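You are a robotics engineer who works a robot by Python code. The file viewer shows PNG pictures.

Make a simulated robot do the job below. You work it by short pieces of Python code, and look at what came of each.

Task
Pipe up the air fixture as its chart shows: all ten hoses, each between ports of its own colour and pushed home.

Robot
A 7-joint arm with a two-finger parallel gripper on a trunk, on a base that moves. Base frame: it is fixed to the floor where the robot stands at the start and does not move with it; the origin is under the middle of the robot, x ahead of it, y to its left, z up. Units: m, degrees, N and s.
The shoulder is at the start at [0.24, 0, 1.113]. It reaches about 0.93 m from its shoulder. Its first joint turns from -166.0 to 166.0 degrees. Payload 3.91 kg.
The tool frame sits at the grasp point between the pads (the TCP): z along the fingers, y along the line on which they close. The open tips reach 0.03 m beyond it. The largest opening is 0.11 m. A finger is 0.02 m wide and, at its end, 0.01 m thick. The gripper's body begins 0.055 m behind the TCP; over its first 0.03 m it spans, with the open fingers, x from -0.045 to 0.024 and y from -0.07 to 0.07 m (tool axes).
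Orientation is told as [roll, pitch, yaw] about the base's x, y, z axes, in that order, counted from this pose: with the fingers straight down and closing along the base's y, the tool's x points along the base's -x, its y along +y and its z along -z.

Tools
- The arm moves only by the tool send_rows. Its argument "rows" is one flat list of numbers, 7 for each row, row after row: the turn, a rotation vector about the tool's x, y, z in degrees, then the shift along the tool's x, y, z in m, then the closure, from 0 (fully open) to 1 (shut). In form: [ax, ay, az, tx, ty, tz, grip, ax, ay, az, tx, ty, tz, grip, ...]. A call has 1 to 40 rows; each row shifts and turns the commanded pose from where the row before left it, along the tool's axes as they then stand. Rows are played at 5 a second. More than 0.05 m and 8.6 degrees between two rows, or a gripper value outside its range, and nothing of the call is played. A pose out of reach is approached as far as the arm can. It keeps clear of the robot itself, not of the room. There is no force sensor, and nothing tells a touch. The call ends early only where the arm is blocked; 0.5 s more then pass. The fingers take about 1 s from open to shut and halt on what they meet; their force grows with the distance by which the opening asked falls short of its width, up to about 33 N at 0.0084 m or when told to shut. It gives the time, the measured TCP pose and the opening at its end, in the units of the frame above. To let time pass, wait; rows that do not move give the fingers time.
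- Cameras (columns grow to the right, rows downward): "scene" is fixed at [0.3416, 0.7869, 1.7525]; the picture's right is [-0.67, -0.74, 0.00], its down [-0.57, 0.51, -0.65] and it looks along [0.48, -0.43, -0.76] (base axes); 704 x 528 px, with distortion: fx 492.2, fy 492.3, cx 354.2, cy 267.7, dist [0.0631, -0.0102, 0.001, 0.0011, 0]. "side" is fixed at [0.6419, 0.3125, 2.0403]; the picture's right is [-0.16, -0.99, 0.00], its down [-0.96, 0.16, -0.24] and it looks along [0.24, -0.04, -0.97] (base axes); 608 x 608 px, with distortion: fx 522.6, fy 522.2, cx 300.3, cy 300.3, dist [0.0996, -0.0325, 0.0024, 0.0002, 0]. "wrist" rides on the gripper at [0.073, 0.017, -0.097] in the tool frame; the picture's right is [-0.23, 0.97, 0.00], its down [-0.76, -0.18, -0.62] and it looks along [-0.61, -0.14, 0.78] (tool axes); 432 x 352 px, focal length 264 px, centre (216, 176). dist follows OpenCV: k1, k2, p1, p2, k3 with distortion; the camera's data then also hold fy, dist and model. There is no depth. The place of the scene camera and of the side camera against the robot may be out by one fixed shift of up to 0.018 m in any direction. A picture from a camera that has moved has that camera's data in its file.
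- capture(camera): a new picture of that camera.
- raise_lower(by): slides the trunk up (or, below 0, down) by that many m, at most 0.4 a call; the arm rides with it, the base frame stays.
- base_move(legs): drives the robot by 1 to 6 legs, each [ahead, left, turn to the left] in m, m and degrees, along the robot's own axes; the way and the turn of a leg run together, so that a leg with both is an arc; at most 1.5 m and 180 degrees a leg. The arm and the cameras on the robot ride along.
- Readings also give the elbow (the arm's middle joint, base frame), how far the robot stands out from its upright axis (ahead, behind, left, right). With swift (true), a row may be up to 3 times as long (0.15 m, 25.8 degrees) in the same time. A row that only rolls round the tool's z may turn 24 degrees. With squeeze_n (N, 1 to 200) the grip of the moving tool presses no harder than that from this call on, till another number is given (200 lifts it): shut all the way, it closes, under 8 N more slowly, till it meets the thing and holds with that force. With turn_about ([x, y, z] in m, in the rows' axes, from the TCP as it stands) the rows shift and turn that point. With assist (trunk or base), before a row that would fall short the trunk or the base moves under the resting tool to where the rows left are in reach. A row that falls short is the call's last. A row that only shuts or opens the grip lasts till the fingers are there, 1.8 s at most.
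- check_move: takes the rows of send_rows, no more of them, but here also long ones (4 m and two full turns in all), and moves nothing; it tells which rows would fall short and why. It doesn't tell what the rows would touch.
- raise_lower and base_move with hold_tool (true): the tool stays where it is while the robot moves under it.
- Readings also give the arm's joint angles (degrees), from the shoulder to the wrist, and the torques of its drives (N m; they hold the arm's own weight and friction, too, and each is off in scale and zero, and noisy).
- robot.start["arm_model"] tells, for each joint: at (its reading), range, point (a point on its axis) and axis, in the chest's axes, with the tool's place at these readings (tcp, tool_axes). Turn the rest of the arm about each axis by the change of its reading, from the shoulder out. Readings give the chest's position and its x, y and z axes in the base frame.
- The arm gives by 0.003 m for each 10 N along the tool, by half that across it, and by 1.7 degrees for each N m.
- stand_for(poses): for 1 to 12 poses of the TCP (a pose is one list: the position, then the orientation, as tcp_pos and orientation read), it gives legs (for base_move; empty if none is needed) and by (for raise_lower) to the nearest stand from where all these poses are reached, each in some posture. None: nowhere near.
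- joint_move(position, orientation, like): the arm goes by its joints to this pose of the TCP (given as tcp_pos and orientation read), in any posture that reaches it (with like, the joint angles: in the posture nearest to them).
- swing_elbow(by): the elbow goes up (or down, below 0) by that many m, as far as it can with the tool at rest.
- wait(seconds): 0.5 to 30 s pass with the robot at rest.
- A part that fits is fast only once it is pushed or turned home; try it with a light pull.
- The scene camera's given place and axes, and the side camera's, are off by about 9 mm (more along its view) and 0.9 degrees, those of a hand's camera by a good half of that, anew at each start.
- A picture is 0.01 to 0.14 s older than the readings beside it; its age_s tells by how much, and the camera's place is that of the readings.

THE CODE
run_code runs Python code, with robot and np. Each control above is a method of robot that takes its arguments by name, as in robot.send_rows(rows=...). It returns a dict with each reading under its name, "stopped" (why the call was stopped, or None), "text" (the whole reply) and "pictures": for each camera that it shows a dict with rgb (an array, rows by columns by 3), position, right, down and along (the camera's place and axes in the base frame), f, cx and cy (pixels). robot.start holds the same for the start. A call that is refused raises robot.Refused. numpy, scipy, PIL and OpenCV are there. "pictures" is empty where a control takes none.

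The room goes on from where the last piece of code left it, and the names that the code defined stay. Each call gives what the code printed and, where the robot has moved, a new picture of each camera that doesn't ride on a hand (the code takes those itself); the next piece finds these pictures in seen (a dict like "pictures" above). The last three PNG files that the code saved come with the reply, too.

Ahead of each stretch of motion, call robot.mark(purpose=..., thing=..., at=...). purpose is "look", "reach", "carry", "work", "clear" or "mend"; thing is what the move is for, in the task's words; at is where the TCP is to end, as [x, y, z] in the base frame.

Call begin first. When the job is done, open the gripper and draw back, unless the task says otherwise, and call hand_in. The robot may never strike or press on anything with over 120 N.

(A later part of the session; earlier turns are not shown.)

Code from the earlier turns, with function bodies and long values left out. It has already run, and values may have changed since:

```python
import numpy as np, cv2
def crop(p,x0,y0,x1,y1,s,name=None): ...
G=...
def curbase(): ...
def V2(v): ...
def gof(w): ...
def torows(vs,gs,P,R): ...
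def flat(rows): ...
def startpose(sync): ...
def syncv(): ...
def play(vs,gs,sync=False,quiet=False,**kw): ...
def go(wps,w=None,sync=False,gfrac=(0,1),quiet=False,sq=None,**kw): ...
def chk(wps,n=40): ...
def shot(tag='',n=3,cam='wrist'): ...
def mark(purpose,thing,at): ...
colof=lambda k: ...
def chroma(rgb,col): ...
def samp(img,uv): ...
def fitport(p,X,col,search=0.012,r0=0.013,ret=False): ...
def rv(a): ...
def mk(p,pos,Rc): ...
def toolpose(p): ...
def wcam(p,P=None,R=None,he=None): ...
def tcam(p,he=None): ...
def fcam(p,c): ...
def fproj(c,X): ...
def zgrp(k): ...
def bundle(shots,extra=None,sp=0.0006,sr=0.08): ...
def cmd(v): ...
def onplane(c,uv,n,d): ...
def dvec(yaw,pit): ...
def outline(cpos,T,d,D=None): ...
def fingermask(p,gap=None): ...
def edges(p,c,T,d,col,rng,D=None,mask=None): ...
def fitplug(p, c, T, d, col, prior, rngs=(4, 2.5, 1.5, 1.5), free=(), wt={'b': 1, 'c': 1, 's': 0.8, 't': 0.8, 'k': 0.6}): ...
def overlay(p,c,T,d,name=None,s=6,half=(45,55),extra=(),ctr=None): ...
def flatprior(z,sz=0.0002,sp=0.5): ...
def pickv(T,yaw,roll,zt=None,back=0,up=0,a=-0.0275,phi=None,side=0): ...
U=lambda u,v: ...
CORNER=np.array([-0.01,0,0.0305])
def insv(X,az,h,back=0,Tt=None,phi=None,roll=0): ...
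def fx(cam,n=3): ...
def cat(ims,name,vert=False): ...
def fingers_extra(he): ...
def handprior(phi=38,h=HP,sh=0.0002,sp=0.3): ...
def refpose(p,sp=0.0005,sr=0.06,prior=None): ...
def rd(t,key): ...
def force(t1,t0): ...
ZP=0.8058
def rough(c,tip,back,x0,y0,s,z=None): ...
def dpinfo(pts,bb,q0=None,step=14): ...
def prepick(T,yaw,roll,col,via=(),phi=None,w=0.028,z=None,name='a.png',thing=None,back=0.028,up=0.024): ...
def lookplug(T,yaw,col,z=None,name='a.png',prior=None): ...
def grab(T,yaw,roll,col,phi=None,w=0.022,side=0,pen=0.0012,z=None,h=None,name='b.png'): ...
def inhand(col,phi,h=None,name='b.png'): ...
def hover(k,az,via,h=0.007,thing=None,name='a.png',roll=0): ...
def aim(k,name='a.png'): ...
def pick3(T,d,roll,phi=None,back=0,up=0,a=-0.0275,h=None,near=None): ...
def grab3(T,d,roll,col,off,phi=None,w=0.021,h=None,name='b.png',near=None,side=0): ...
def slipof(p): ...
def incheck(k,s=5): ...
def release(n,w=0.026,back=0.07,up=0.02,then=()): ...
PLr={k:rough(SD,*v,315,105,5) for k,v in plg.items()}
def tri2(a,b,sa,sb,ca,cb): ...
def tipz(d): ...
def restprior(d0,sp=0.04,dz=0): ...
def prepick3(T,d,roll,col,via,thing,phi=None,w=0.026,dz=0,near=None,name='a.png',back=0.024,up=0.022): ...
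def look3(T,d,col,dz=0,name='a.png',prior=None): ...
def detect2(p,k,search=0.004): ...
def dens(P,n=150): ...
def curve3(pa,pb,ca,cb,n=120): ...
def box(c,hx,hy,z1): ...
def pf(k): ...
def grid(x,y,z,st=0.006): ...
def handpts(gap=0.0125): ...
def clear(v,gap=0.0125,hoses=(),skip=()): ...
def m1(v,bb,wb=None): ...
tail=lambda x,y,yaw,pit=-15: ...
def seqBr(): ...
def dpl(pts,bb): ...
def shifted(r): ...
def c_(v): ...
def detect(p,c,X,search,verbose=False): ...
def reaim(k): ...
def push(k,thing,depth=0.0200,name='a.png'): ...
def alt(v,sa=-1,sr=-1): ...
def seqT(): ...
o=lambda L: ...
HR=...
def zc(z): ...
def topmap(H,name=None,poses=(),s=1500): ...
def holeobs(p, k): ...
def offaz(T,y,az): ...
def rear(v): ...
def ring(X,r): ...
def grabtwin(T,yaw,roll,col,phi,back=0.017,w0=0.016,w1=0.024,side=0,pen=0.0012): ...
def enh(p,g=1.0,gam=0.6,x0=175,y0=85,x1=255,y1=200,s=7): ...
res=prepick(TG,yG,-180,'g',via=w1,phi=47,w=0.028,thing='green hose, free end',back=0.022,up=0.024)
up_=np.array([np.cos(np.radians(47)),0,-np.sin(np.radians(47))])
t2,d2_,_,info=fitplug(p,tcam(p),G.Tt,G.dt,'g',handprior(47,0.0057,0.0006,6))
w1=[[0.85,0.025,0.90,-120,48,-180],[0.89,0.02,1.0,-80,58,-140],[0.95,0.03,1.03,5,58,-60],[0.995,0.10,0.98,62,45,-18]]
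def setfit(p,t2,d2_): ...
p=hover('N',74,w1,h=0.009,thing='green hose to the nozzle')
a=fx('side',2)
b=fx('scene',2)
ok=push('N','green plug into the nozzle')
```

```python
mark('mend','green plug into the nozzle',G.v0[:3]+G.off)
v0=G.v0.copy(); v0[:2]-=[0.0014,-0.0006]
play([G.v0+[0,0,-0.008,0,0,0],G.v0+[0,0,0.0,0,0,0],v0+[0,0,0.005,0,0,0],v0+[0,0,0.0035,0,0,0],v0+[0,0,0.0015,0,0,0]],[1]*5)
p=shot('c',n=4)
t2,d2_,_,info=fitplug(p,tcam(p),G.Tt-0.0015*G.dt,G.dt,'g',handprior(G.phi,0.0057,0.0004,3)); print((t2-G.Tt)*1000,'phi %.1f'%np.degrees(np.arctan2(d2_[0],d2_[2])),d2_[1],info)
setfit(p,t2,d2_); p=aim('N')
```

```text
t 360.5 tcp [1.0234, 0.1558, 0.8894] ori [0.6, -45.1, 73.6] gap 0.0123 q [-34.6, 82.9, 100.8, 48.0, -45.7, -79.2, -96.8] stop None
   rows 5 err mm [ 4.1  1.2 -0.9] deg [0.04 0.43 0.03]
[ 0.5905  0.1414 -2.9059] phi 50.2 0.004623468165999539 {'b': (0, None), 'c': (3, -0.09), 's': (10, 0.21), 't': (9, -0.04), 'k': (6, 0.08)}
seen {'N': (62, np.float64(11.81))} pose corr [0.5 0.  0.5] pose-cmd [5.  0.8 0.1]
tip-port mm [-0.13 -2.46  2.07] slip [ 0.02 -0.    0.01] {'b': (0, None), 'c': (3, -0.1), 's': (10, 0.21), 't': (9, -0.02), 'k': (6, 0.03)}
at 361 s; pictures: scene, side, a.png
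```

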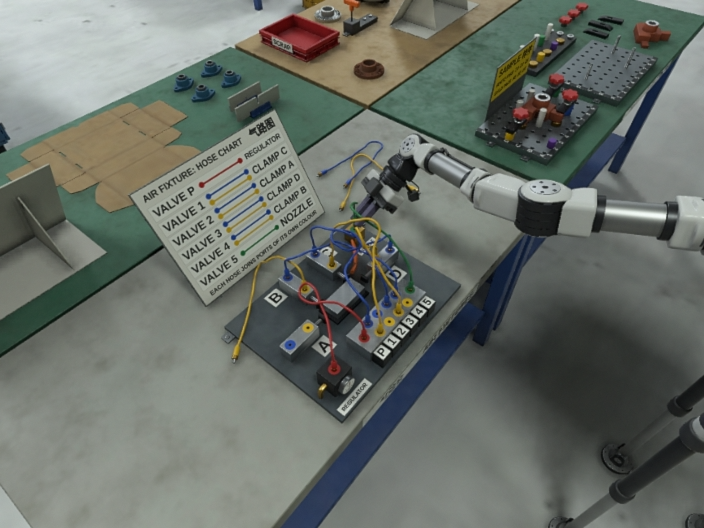

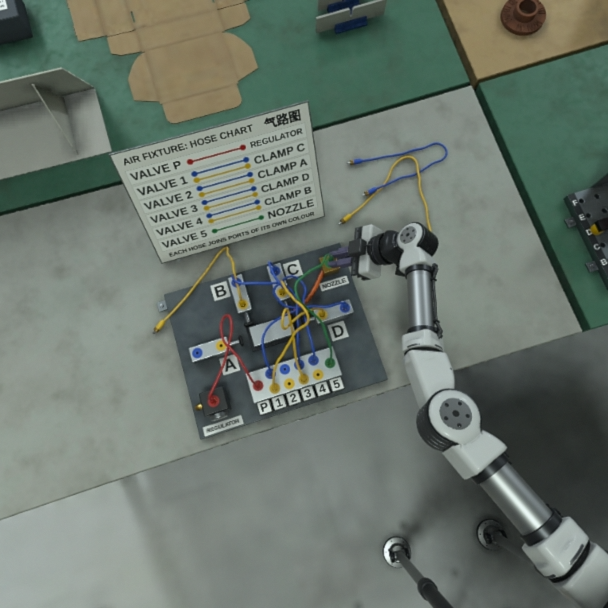

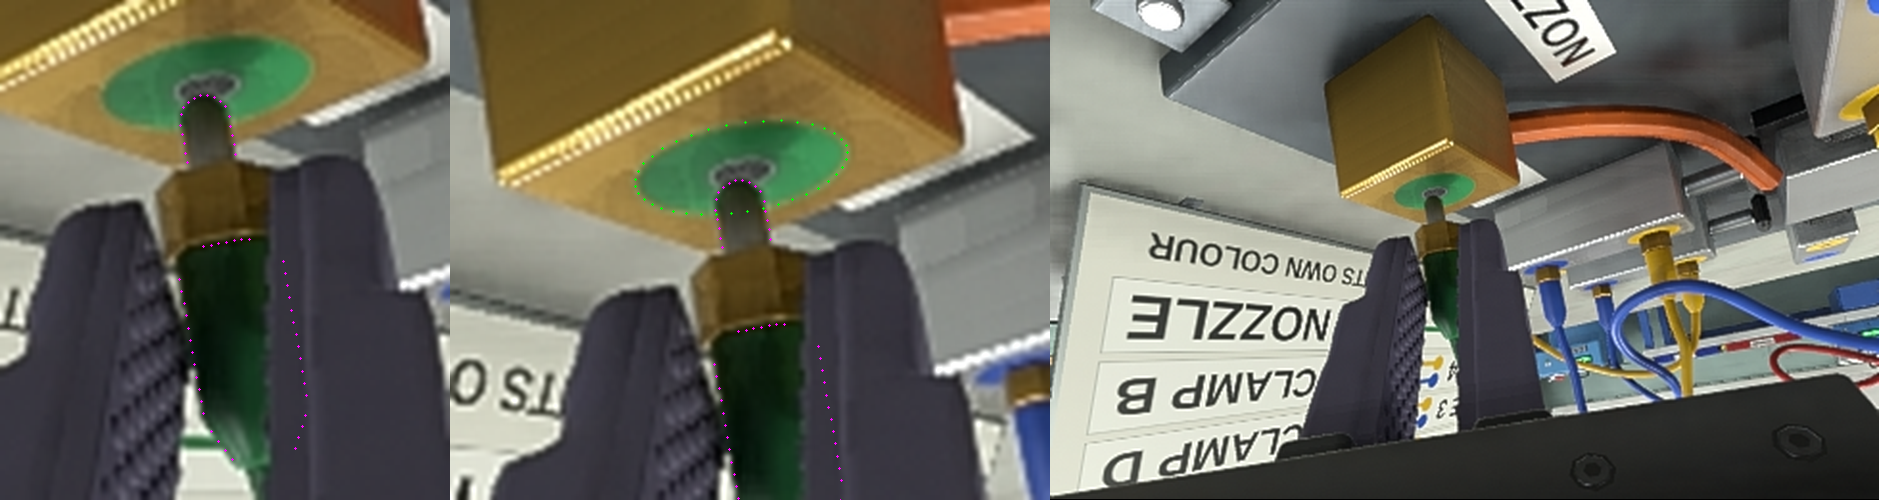

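```python
tipc=G.v[:3]+V2(G.v)[1]@G.Tt
vA=G.v.copy(); vA[4]=41.5; vA[:3]=tipc-G.e-V2(vA)[1]@G.Tt; G.v0=vA
play([vA+[0,0,0.002,0,0,0],vA+[0,0,0.0005,0,0,0],vA+[0,0,-0.0015,0,0,0],vA+[0,0,-0.0035,0,0,0]],[1]*4)
p,e_,im=incheck('N',6); im.save('a.png'); print(G.hand)
```

```text
t 361.6 tcp [1.0214, 0.1573, 0.8857] ori [0.2, -48.8, 74.0] gap 0.0123 q [-34.3, 82.9, 103.9, 49.0, -43.8, -78.7, -100.3] stop None
   rows 4 err mm [2.6 2.4 2.2] deg [0.32 0.04 0.15]
  seen 1 tip-port mm [-0.03  0.17 -1.97] slip mm 0.2 F [2.4 1.3 2.7] gap 0.0123
-0.0017737542313369659
at 362 s; pictures: scene, side, a.png
```

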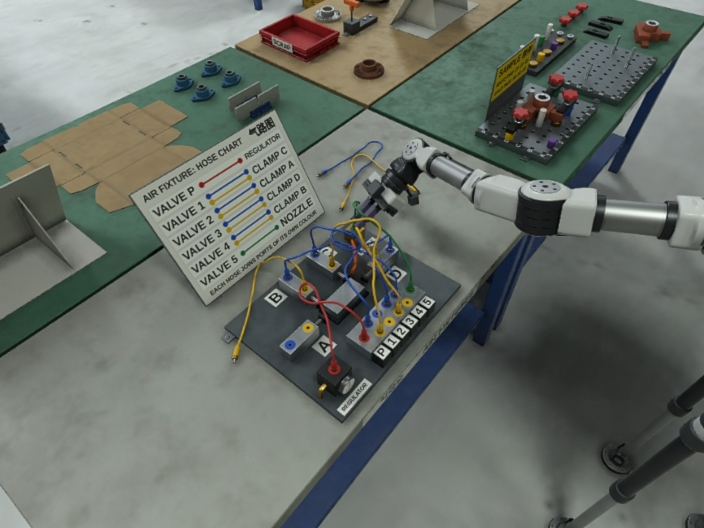

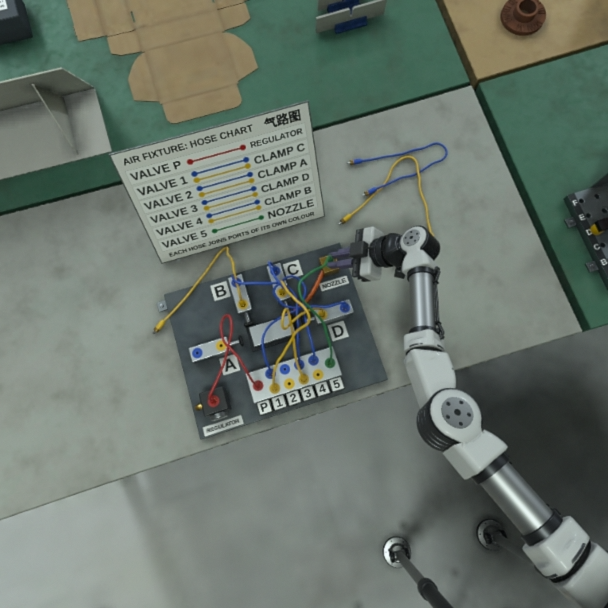

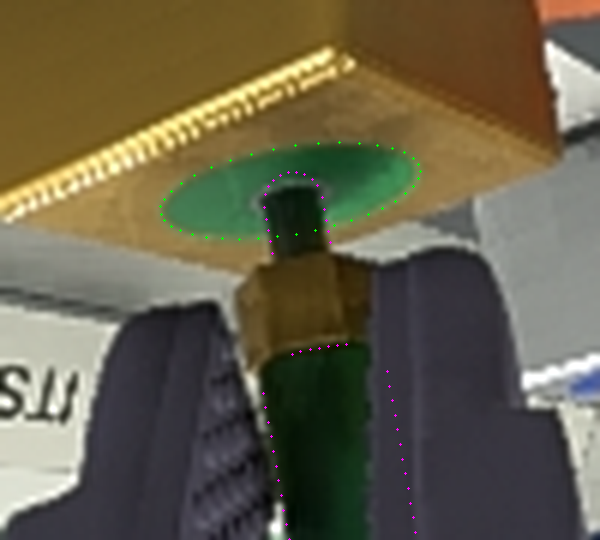

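```python
mark('work','green plug into the nozzle',G.v0[:3]+G.off-[0,0,0.01])
hs=[-0.007,-0.011,-0.015,-0.019,-0.0205]
play([G.v0+[0,0,h,0,0,0] for h in hs],[1]*len(hs),quiet=True)
p,e_,i1=incheck('N',6); G.n=G.hand; print(G.hand); cat([i1,enh(p,x0=150,y0=70,x1=260,y1=160,s=6)],'a.png')
```

```text
seen 0 tip-port mm [-1.27  1.21 -9.69] slip mm 0.0 F [ 0.6  0.  19.3] gap 0.0123
-0.009685949017117945
at 363 s; pictures: scene, side, a.png
```

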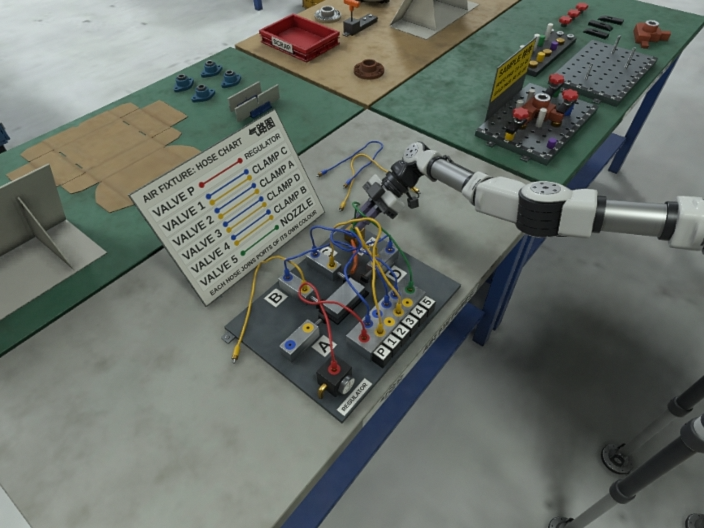

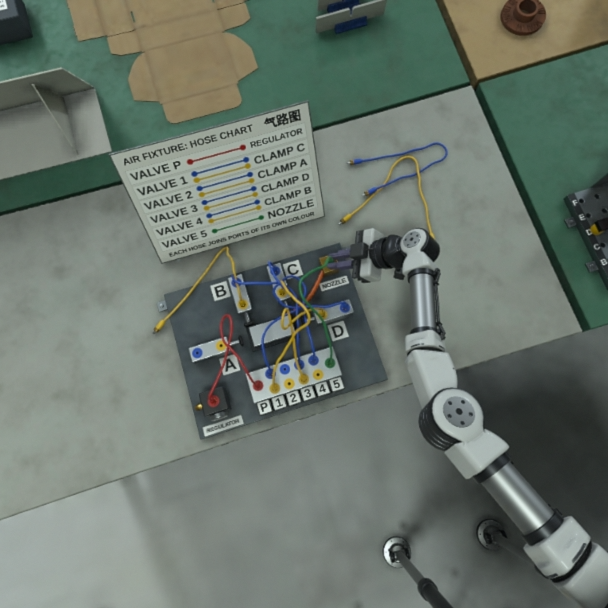

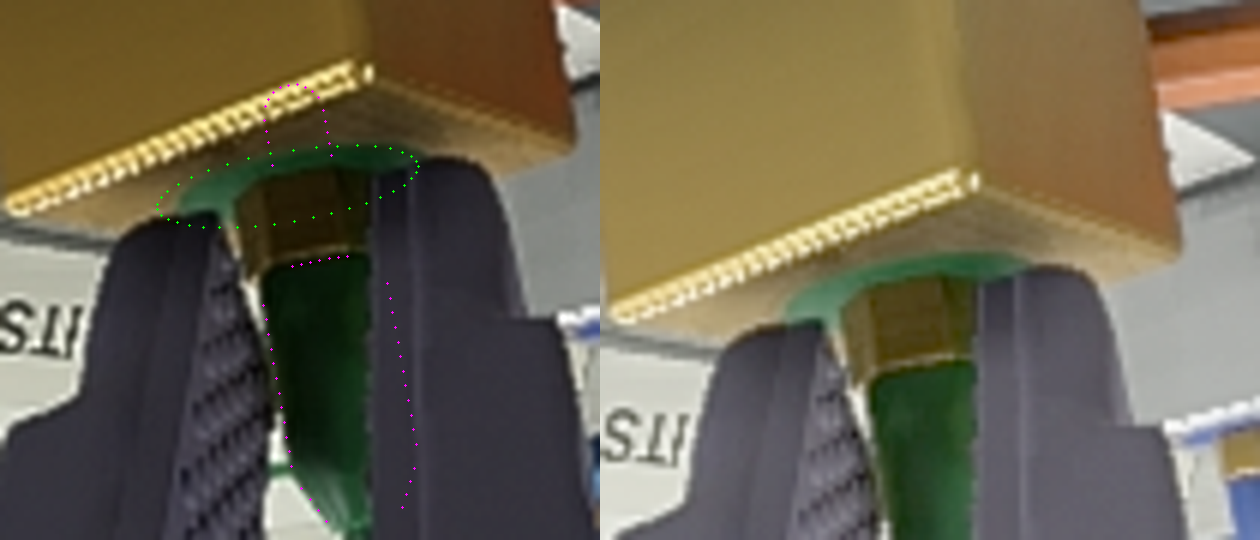

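```python
pin=p
play([G.v0+[0,0,h,0,0,0] for h in (G.n-0.003,G.n+0.001)],[1]*2,quiet=True)
F_=force(G.log[-1],G.free); print(F_)
if F_[2]>-2.5: play([G.v0+[0,0,G.n+0.0028,0,0,0]],[1],quiet=True)
p,e_,i2=incheck('N',6); print(G.hand); cat([enh(pin,x0=150,y0=70,x1=260,y1=160,s=7),enh(p,x0=150,y0=70,x1=260,y1=160,s=7)],'a.png')
```

```text
[ 5.2542  4.2793 -1.9026]
  seen 0 tip-port mm [-1.09  0.96 -9.84] slip mm 0.1 F [ 5.3  4.1 -5.1] gap 0.0123
-0.00974400061451508
at 364 s; pictures: scene, side, a.png
```

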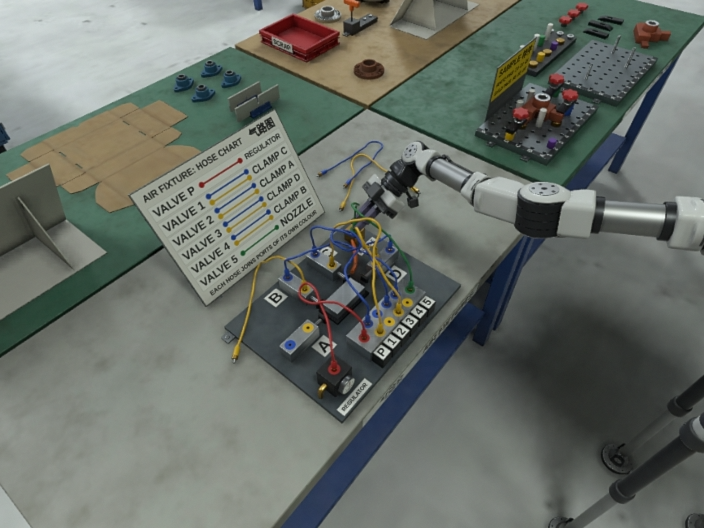

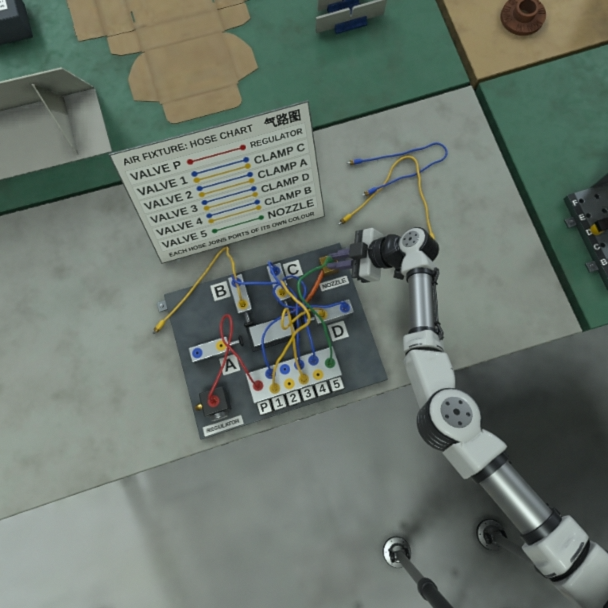

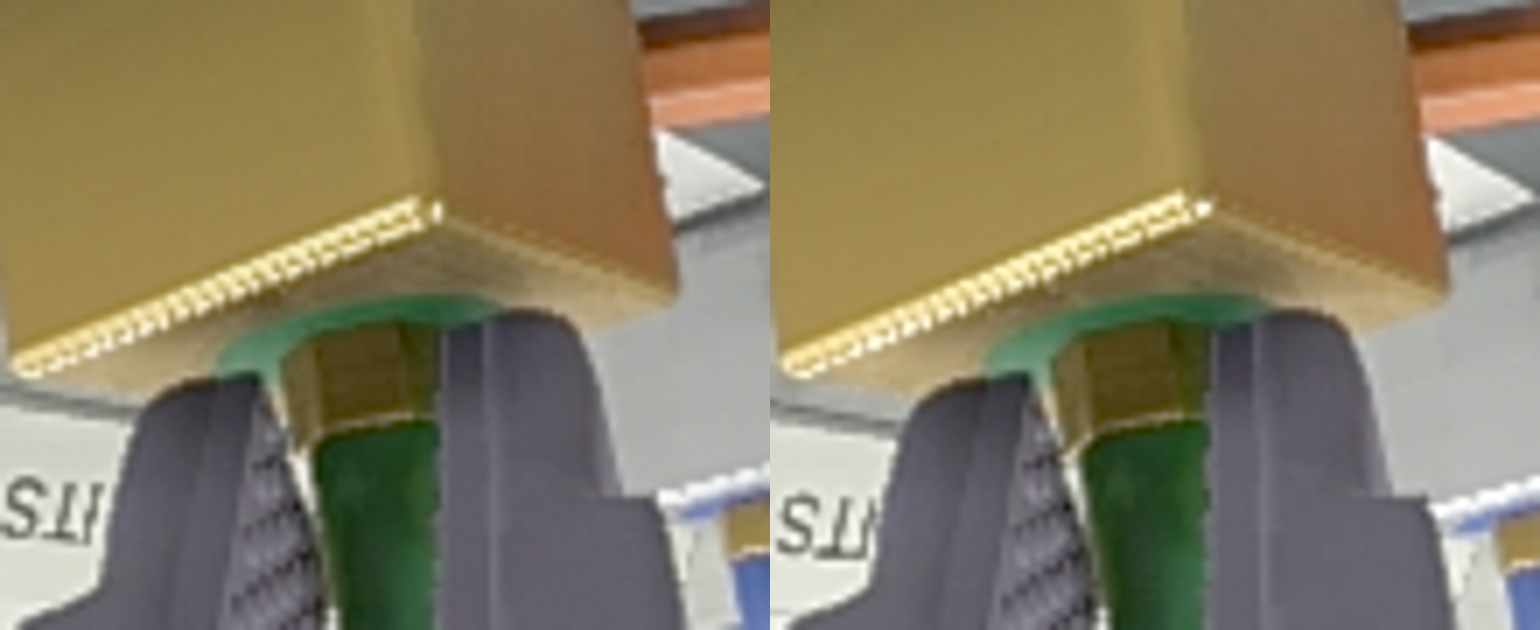

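```python
G.done.add('N')
TB,yB=PLr['Ba']
for by in (-0.3,-0.24,-0.18,-0.12):
    bx=(0.352-by*0.1392)/0.9903
    print(round(bx,3),by,[(az,round(m1(pickv(offaz(TB,yB,az),az,180,phi=40),(bx,by,1,1.164))),round(m1(pickv(offaz(TB,yB,az),az,180,phi=40,back=0.028,up=0.024),(bx,by,1,1.164)))) for az in (yB,yB-4,yB-8)])
print(clear(pickv(TB,yB,180,phi=40),0.028))
vn=G.v0+[0,0,G.n,0,0,0]; z_=V2(vn)[1][:,2]; e_=vn.copy(); e_[:3]+=-0.06*z_+[0,0,0.02]
w1=[[1.0,0.07,0.97,78,42,70],[0.99,0.05,0.95,84,41,180]]
print(e_,chk([e_]+w1)[0])
```

```text
0.398 -0.3 [(88.58222902819928, 38, 33), (84.58222902819928, 38, 33), (80.58222902819928, 39, 33)]
0.389 -0.24 [(88.58222902819928, 33, 30), (84.58222902819928, 33, 31), (80.58222902819928, 34, 32)]
0.381 -0.18 [(88.58222902819928, 31, 27), (84.58222902819928, 32, 28), (80.58222902819928, 32, 29)]
0.372 -0.12 [(88.58222902819928, 29, 25), (84.58222902819928, 29, 25), (80.58222902819928, 30, 26)]
{'fing': '0 bench', 'body': '29 bench', 'cam': '124 bench', 'wrist': '63 bench'}
[ 1.0065  0.1117  0.9371 74.     41.5     0.    ] every row is in reach
at 364 s; pictures: scene, side
```

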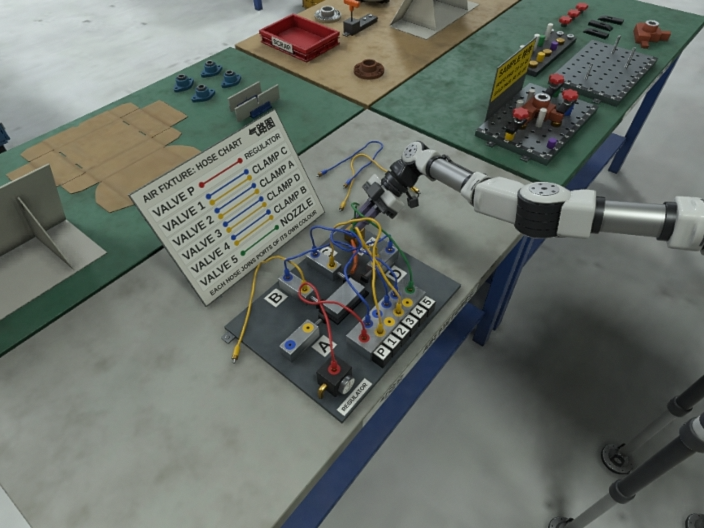

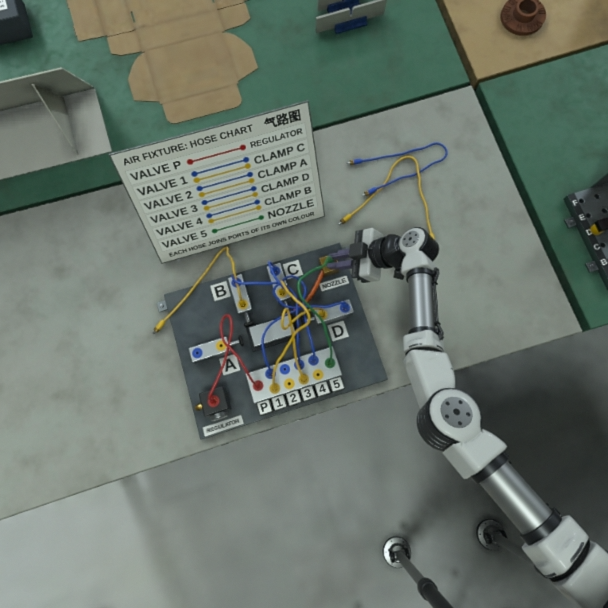

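```python
mark('clear','green plug in the nozzle',e_[:3])
ok=release(G.n,w=0.026,back=0.06,up=0.02)
pN=shot('c'); enh(pN,x0=130,y0=20,x1=290,y1=170,s=5).save('c.png')
mark('reach','blue hose for clamp A',pickv(TB,yB,180,phi=39))
if ok and go(w1,w=0.028):
    shifted(robot.base_move(legs=[[0.292,-0.07,0]]))
    t=chk([cmd(pickv(TB,yB,180,phi=39,back=0.045,up=0.07)),cmd(pickv(TB,yB,180,phi=39,back=0.028,up=0.024)),cmd(pickv(TB,yB,180,phi=39,up=-0.001))])[0]; print(t)
    if t.startswith('every'): res=prepick(TB,yB,180,'b',phi=39,w=0.028); print(G.r['elbow'])
```

```text
t 365.9 tcp [1.0082, 0.1106, 0.9367] ori [0.1, -48.5, 73.8] gap 0.0264 q [-36.7, 87.3, 101.4, 61.3, -45.3, -88.2, -103.4] stop None
   rows 6 err mm [ 1.7 -1.1 -0.4] deg [ 0.02  0.06 -0.13]
t 371.0 tcp [0.9934, 0.0497, 0.9491] ori [-0.5, 48.9, -96.2] gap 0.0275 q [-26.2, 98.0, 119.5, 59.5, -68.2, -91.1, 61.7] stop None
   rows 23 err mm [ 3.4 -0.3 -0.9] deg [-0.06  0.34  0.18]
t 373.4 tcp [1.2905, -0.0166, 0.95] ori [-0.3, 49.0, -95.9] gap 0.0275 q [-26.2, 98.1, 119.5, 59.5, -68.2, -91.1, 61.6] stop None
[0.38, -0.1896, 0.9] [0.521, -0.1857, 1.1639] [-0.679, 0.004]
every row is in reach
t 375.2 tcp [1.3032, 0.0033, 0.8521] ori [-0.1, 51.1, -91.8] gap 0.0275 q [-18.4, 84.4, 121.3, 38.1, -63.0, -85.8, 63.3] stop None
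   rows 4 err mm [ 2. -2.  2.] deg [ 0.1   0.06 -0.3 ]
plug [1.3007 0.0827 0.8059] yaw 90.6 {'b': (24, -0.11), 'c': (8, -0.12), 's': (7, 0.05), 't': (9, 0.08), 'k': (7, -0.26)} | free fit z 0.8078 pitch -1.4 | pose-cmd [ 2.2 -1.1  2.4]
[0.9659, -0.0919, 1.1107]
at 375 s; pictures: scene, side, c.png, a.png
```

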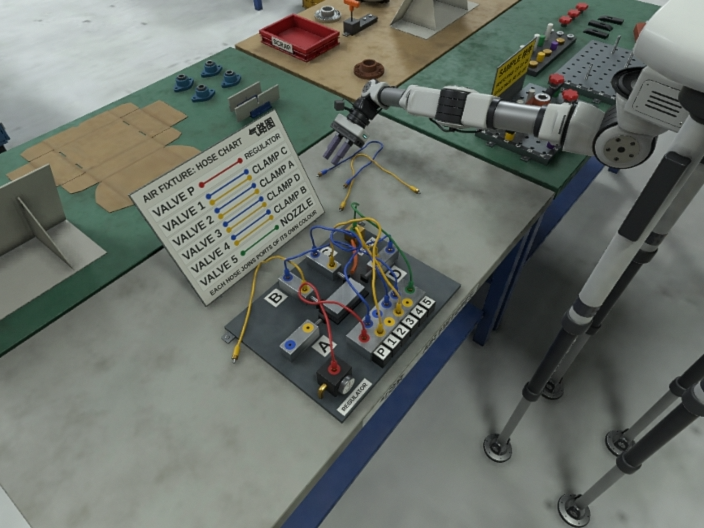

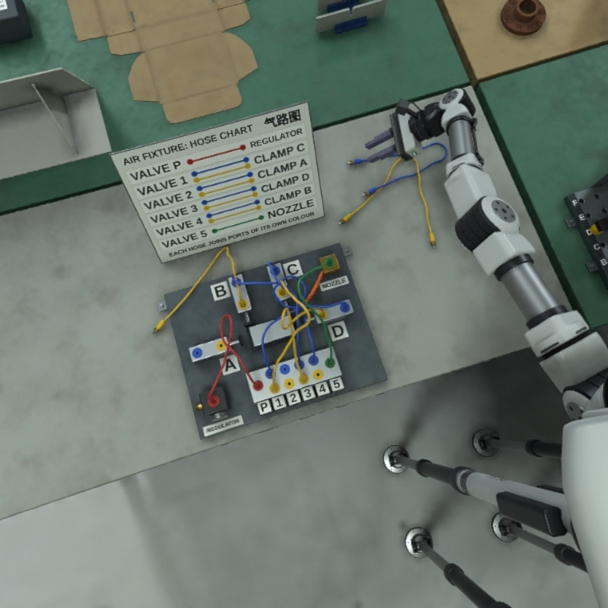

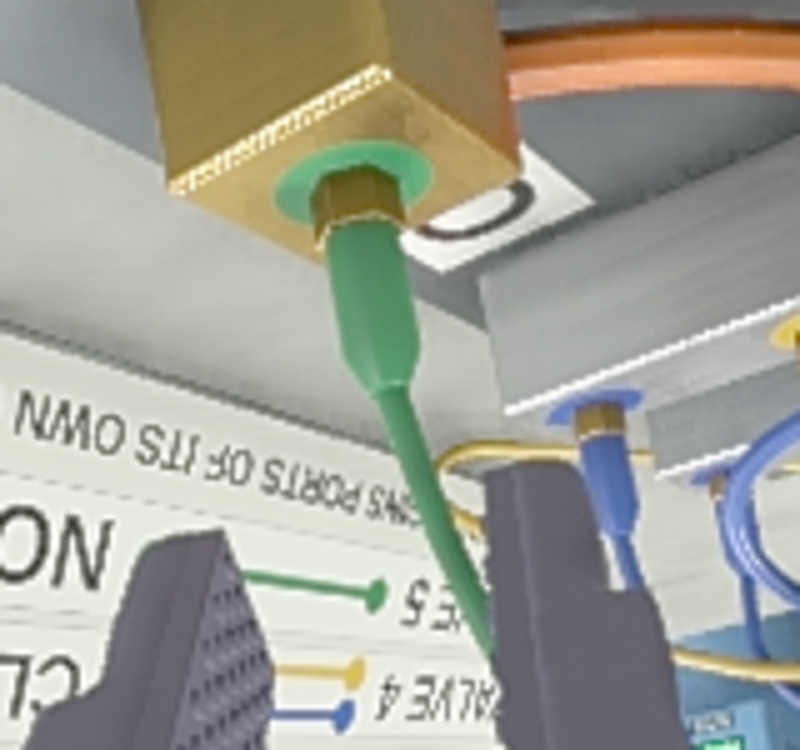

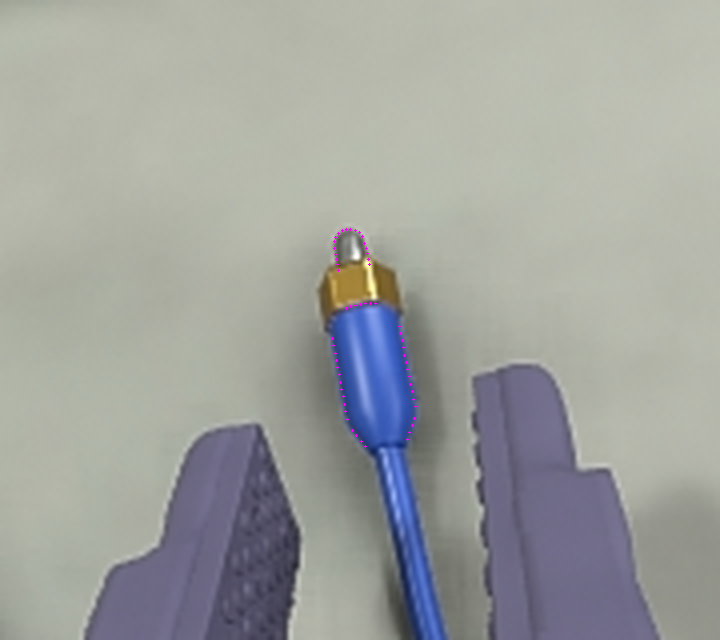

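```python
ok=grab(res[0],res[1],180,'b',phi=39); print(ok)
p=G.grip
t2,d2_,_,info=fitplug(p,tcam(p),G.Tt,G.dt,'b',handprior(39,0.0057,0.0006,6)); print((t2-G.Tt)*1000,'phi %.1f'%(np.degrees(np.arctan2(d2_[0],d2_[2]))),info)
w1=[[1.298,0.025,0.90,89,39,180],[1.28,-0.07,1.06,78,33,180],[1.24,-0.15,1.26,62,26,170]]
t=chk(w1)[0]; print(t)
if ok and t.startswith('every'):
    mark('carry','blue hose to clamp A',insv(G.X['Ab'],-60,-0.01))
    go(w1)
a=fx('side',1); b=fx('scene',1)
cat([crop(a,300,80,500,280,4),crop(b,270,50,470,250,4)],'a.png')
```

```text
t 377.3 tcp [1.3004, 0.0393, 0.8267] ori [0.2, 51.4, -89.3] gap 0.0129 q [-16.6, 79.7, 120.7, 27.1, -62.1, -82.0, 67.0] stop None
   rows 7 err mm [1.5 0.4 2.5] deg [ 0.4  -0.12 -0.01]
in hand [10.8364  0.2554 47.4335] a 26.3 dy 0.002 {'b': (0, None), 'c': (4, -0.02), 's': (9, 0.16), 't': (9, 0.13), 'k': (7, -0.13)} gap 0.0129 pose-cmd [2.1 0.4 3.5] corner z 0.8008
True
[-0.2457 -0.0582  0.362 ] phi 38.1 {'b': (0, None), 'c': (4, 0.03), 's': (9, 0.14), 't': (9, 0.06), 'k': (7, -0.0)}
every row is in reach
t 380.3 tcp [1.2416, -0.1476, 1.2599] ori [19.5, 62.3, -96.1] gap 0.0129 q [-30.8, 121.5, 96.7, 84.6, -60.6, -108.6, 67.2] stop None
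   rows 12 err mm [ 1.6  2.4 -0.1] deg [0.04 0.04 0.07]
at 382 s; pictures: scene, side, b.png, a.png
```

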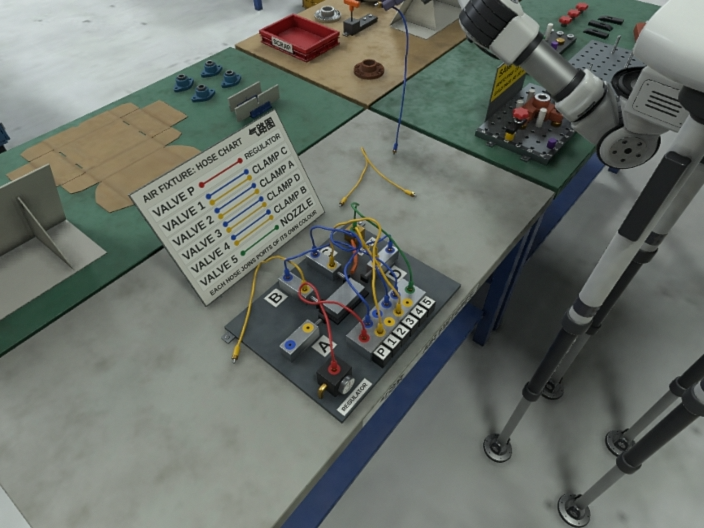

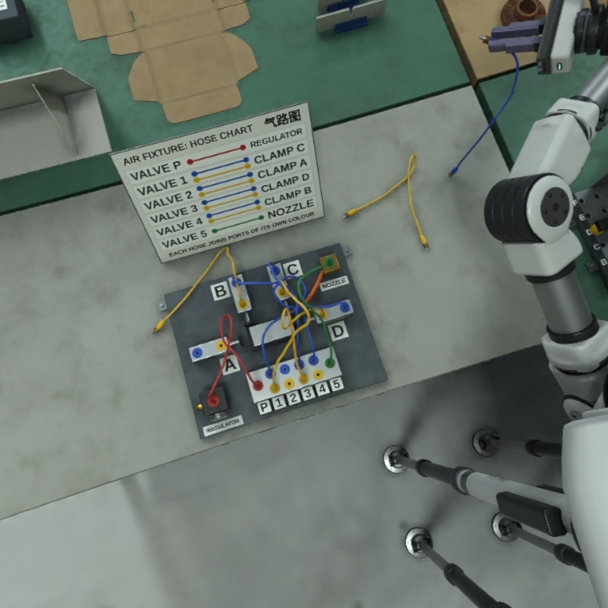

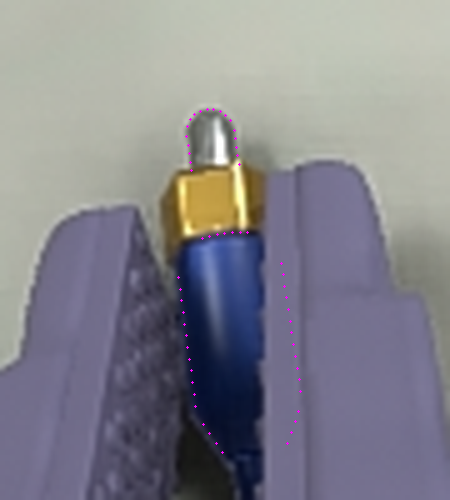

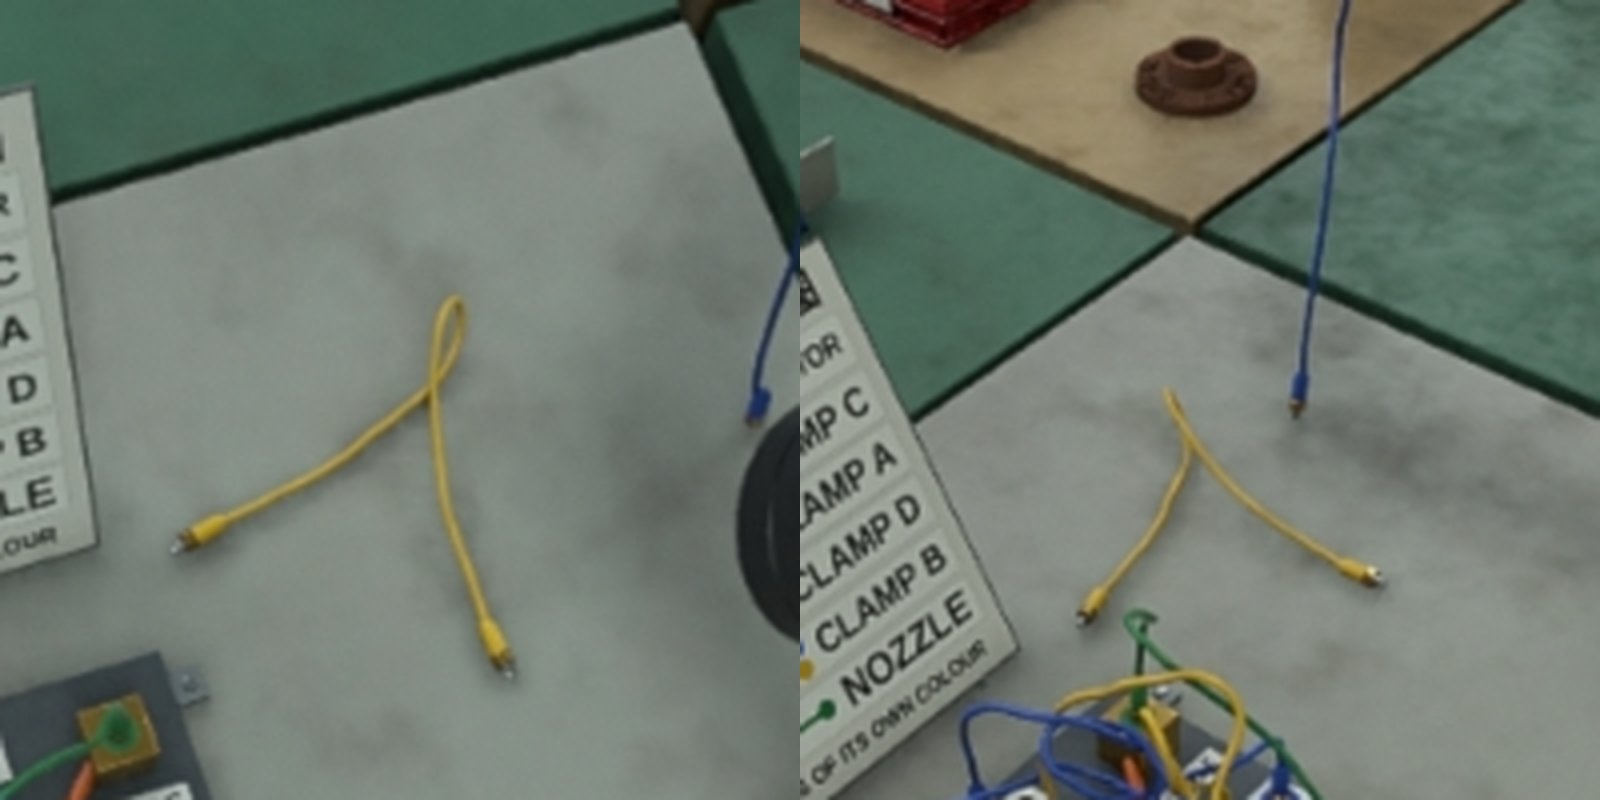

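```python
a=fx('side',4); b=fx('scene',4)
cat([crop(a,140,295,200,355,12),crop(b,210,310,270,370,12)],'a.png')
for az in (-40,-55,-70,-85): print(az,clear(insv(G.X['Ab'],az,-0.011),hoses=[HR]))
for bx in (0.12,0.18,0.24):
  for by in (0.3,0.4,0.5,0.6):
    bb=(bx,by,1,1.164)
    print(bx,by,'v %.2f'%(bx*0.9903+by*0.1392),'td',round(m1(np.array([1.0,0.82,1.2,-10,35,80]),bb)),'Ab',[round(m1(insv(G.X['Ab'],az,0.02),bb)) for az in (-50,-70)],'tail',[round(m1(pickv(np.array([1.0,0.75,ZP]),y_,180,phi=42,back=0.028,up=0.024),bb)) for y_ in (90,105,120)],'By',round(m1(pickv(np.array([0.955,0.625,ZP]),130,180,phi=46,back=0.028,up=0.024),bb)))
```

```text
-40 {'fing': '3 box5 h0:66', 'body': '19 R h0:21', 'cam': '82 box2 h0:112', 'wrist': '81 R h0:92'}
-55 {'fing': '3 box5 h0:76', 'body': '41 R h0:37', 'cam': '84 bench h0:137', 'wrist': '100 R h0:111'}
-70 {'fing': '3 box5 h0:85', 'body': '59 R h0:54', 'cam': '84 bench h0:159', 'wrist': '120 R h0:130'}
-85 {'fing': '3 box5 h0:82', 'body': '68 box5 h0:72', 'cam': '84 bench h0:179', 'wrist': '138 box2 h0:148'}
0.12 0.3 v 0.16 td -99 Ab [48, 41] tail [35, -99, -99] By -99
0.12 0.4 v 0.17 td 40 Ab [49, 48] tail [28, -99, -99] By -99
0.12 0.5 v 0.19 td 44 Ab [48, 48] tail [24, 22, -99] By -99
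0.12 0.6 v 0.20 td 42 Ab [47, 48] tail [21, -99, -99] By -99
0.18 0.3 v 0.22 td 37 Ab [48, 41] tail [32, 28, -99] By 15
0.18 0.4 v 0.23 td 42 Ab [47, 48] tail [24, 24, -99] By 15
0.18 0.5 v 0.25 td 42 Ab [40, 47] tail [23, 18, 15] By 12
0.18 0.6 v 0.26 td 44 Ab [33, 47] tail [19, 15, 12] By 9
0.24 0.3 v 0.28 td 39 Ab [48, 41] tail [29, 24, 23] By 15
0.24 0.4 v 0.29 td 41 Ab [39, 47] tail [23, 21, 16] By 15
0.24 0.5 v 0.31 td 44 Ab [21, 39] tail [21, 17, 15] By 15
0.24 0.6 v 0.32 td 43 Ab [12, 28] tail [17, 15, 14] By 14
at 382 s; pictures: a.png
```

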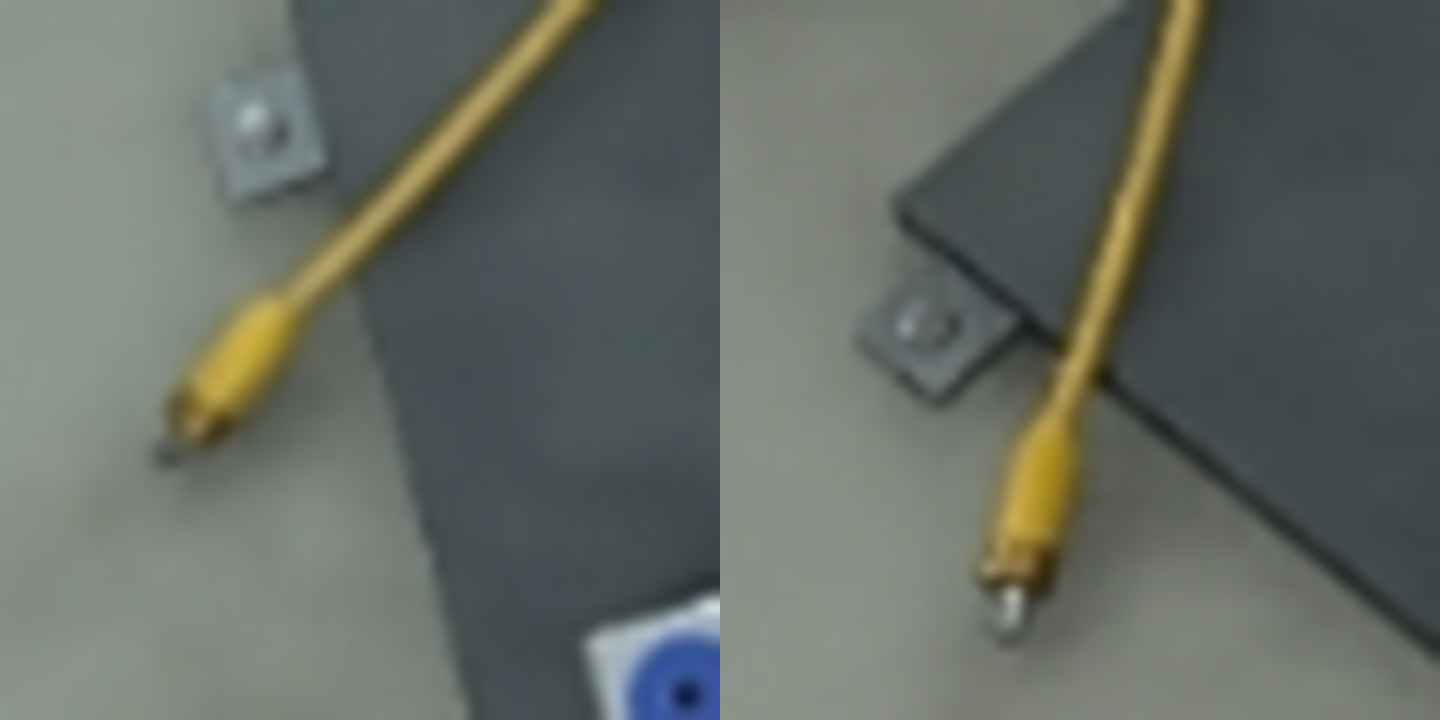

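```python
w1=[[1.17,-0.10,1.40,35,12,150],[1.10,-0.05,1.51,10,3,130]]
print(chk(w1)[0]); print(dpl([G.v]+[np.array(v,float) for v in w1],curbase()))
bb=(0.18,0.40,1,1.164); s=np.array(w1[-1])+[-0.2,0.59,0,0,0,0]
w2=[[0.98,0.74,1.45,5,12,115],[1.02,0.83,1.28,-5,28,90],[1.01,0.81,1.17,-25,38,55],[0.94,0.68,1.05,-50,48,15]]
pts=[s]+[np.array(v,float) for v in w2]+[insv(G.X['Ab'],-62,0.03),insv(G.X['Ab'],-62,-0.02)]
print(s,dpl(pts,bb))
for v in [s]+w2: print(rear(v).round(2))
```

```text
every row is in reach
m 3 at 0/8 [-31, 120, 95, 85, -59, -110, 68]
[  0.9    0.54   1.51  10.     3.   130.  ] m 26 at 0/26 [-62, 97, 32, 111, -48, -86, 88]
[-0.7  -0.61 -0.36]
[-0.76 -0.64 -0.1 ]
[-0.74 -0.57  0.36]
[-0.57 -0.3   0.76]
[-0.17 -0.05  0.98]
at 382 s; pictures: scene, side
```

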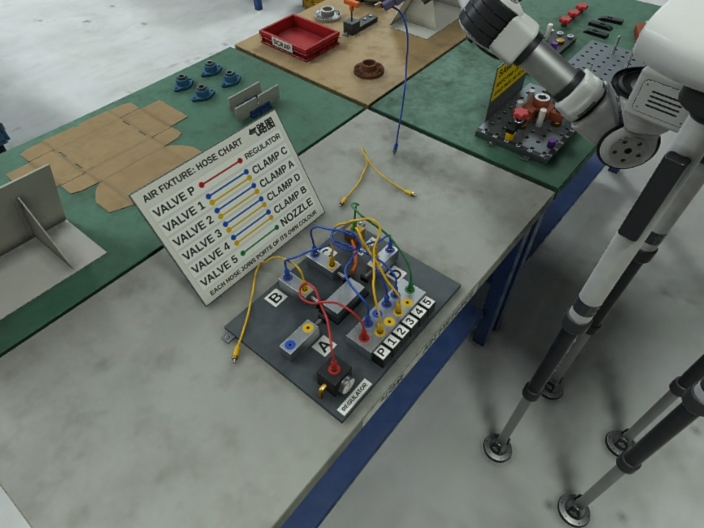

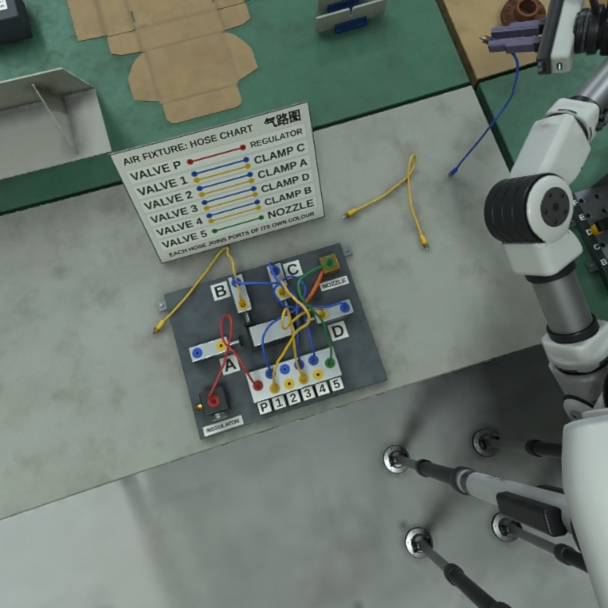

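```python
if go(w1):
    shifted(robot.base_move(legs=[[-0.19,0.592,0]]))
w2=[[0.98,0.74,1.44,10,20,110],[1.02,0.85,1.28,12,40,85],[1.02,0.83,1.17,2,49,50],[0.95,0.70,1.06,-35,53,15]]
w3=[cmd(insv(G.X['Ab'],-62,0.03)),cmd(insv(G.X['Ab'],-62,-0.021))]
print(chk(w2+w3)[0]); print(dpl([G.v]+[np.array(v,float) for v in w2+w3],curbase()))
for v in w2: print(rear(v).round(2))
```

```text
t 384.2 tcp [1.1027, -0.0488, 1.5097] ori [86.2, 39.9, -82.5] gap 0.0129 q [-68.9, 102.3, 36.5, 111.2, -53.2, -79.3, 82.6] stop None
   rows 9 err mm [ 2.7  1.2 -0.3] deg [-0.02 -0.09 -0.06]
t 389.8 tcp [0.899, 0.556, 1.5102] ori [86.2, 40.0, -81.9] gap 0.0129 q [-68.8, 102.4, 36.5, 111.2, -53.1, -79.3, 82.6] stop None
[0.1731, 0.4089, 1.5] [0.3179, 0.414, 1.1641] [-0.678, 0.004]
every row is in reach
m 26 at 0/25 [-61, 97, 32, 111, -48, -85, 88]
[-0.69 -0.72  0.06]
[-0.42 -0.73  0.54]
[-0.19 -0.49  0.85]
[-0.08 -0.14  0.99]
at 391 s; pictures: scene, side
```

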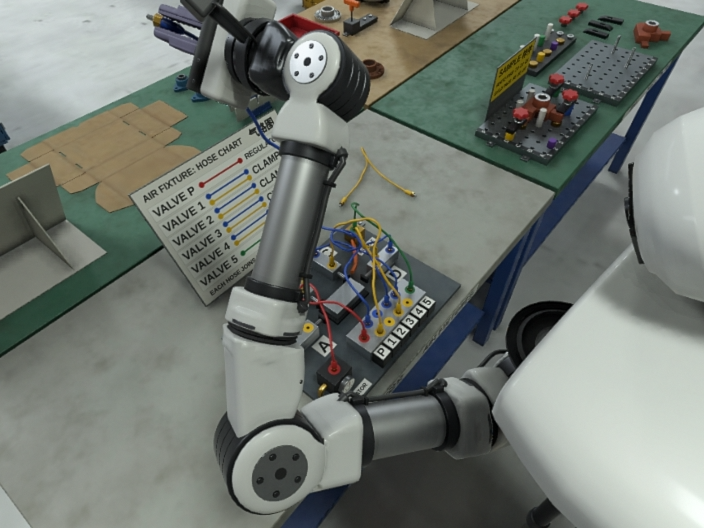

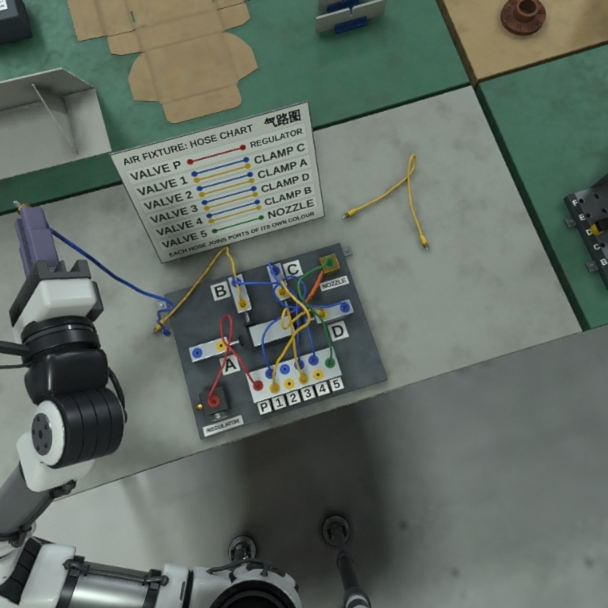

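```python
go(w2)
a=fx('side',1); b=fx('scene',1)
cat([crop(a,40,200,260,420,3.6),crop(b,100,230,320,450,3.6)],'a.png')
```

```text
t 397.5 tcp [0.9525, 0.6977, 1.0595] ori [11.1, -35.2, -53.5] gap 0.0129 q [-67.1, 61.9, 44.0, 88.8, -74.8, -98.4, 45.9] stop None
   rows 19 err mm [ 2.5 -2.3 -0.5] deg [0.31 0.16 0.08]
at 398 s; pictures: scene, side, a.png
```

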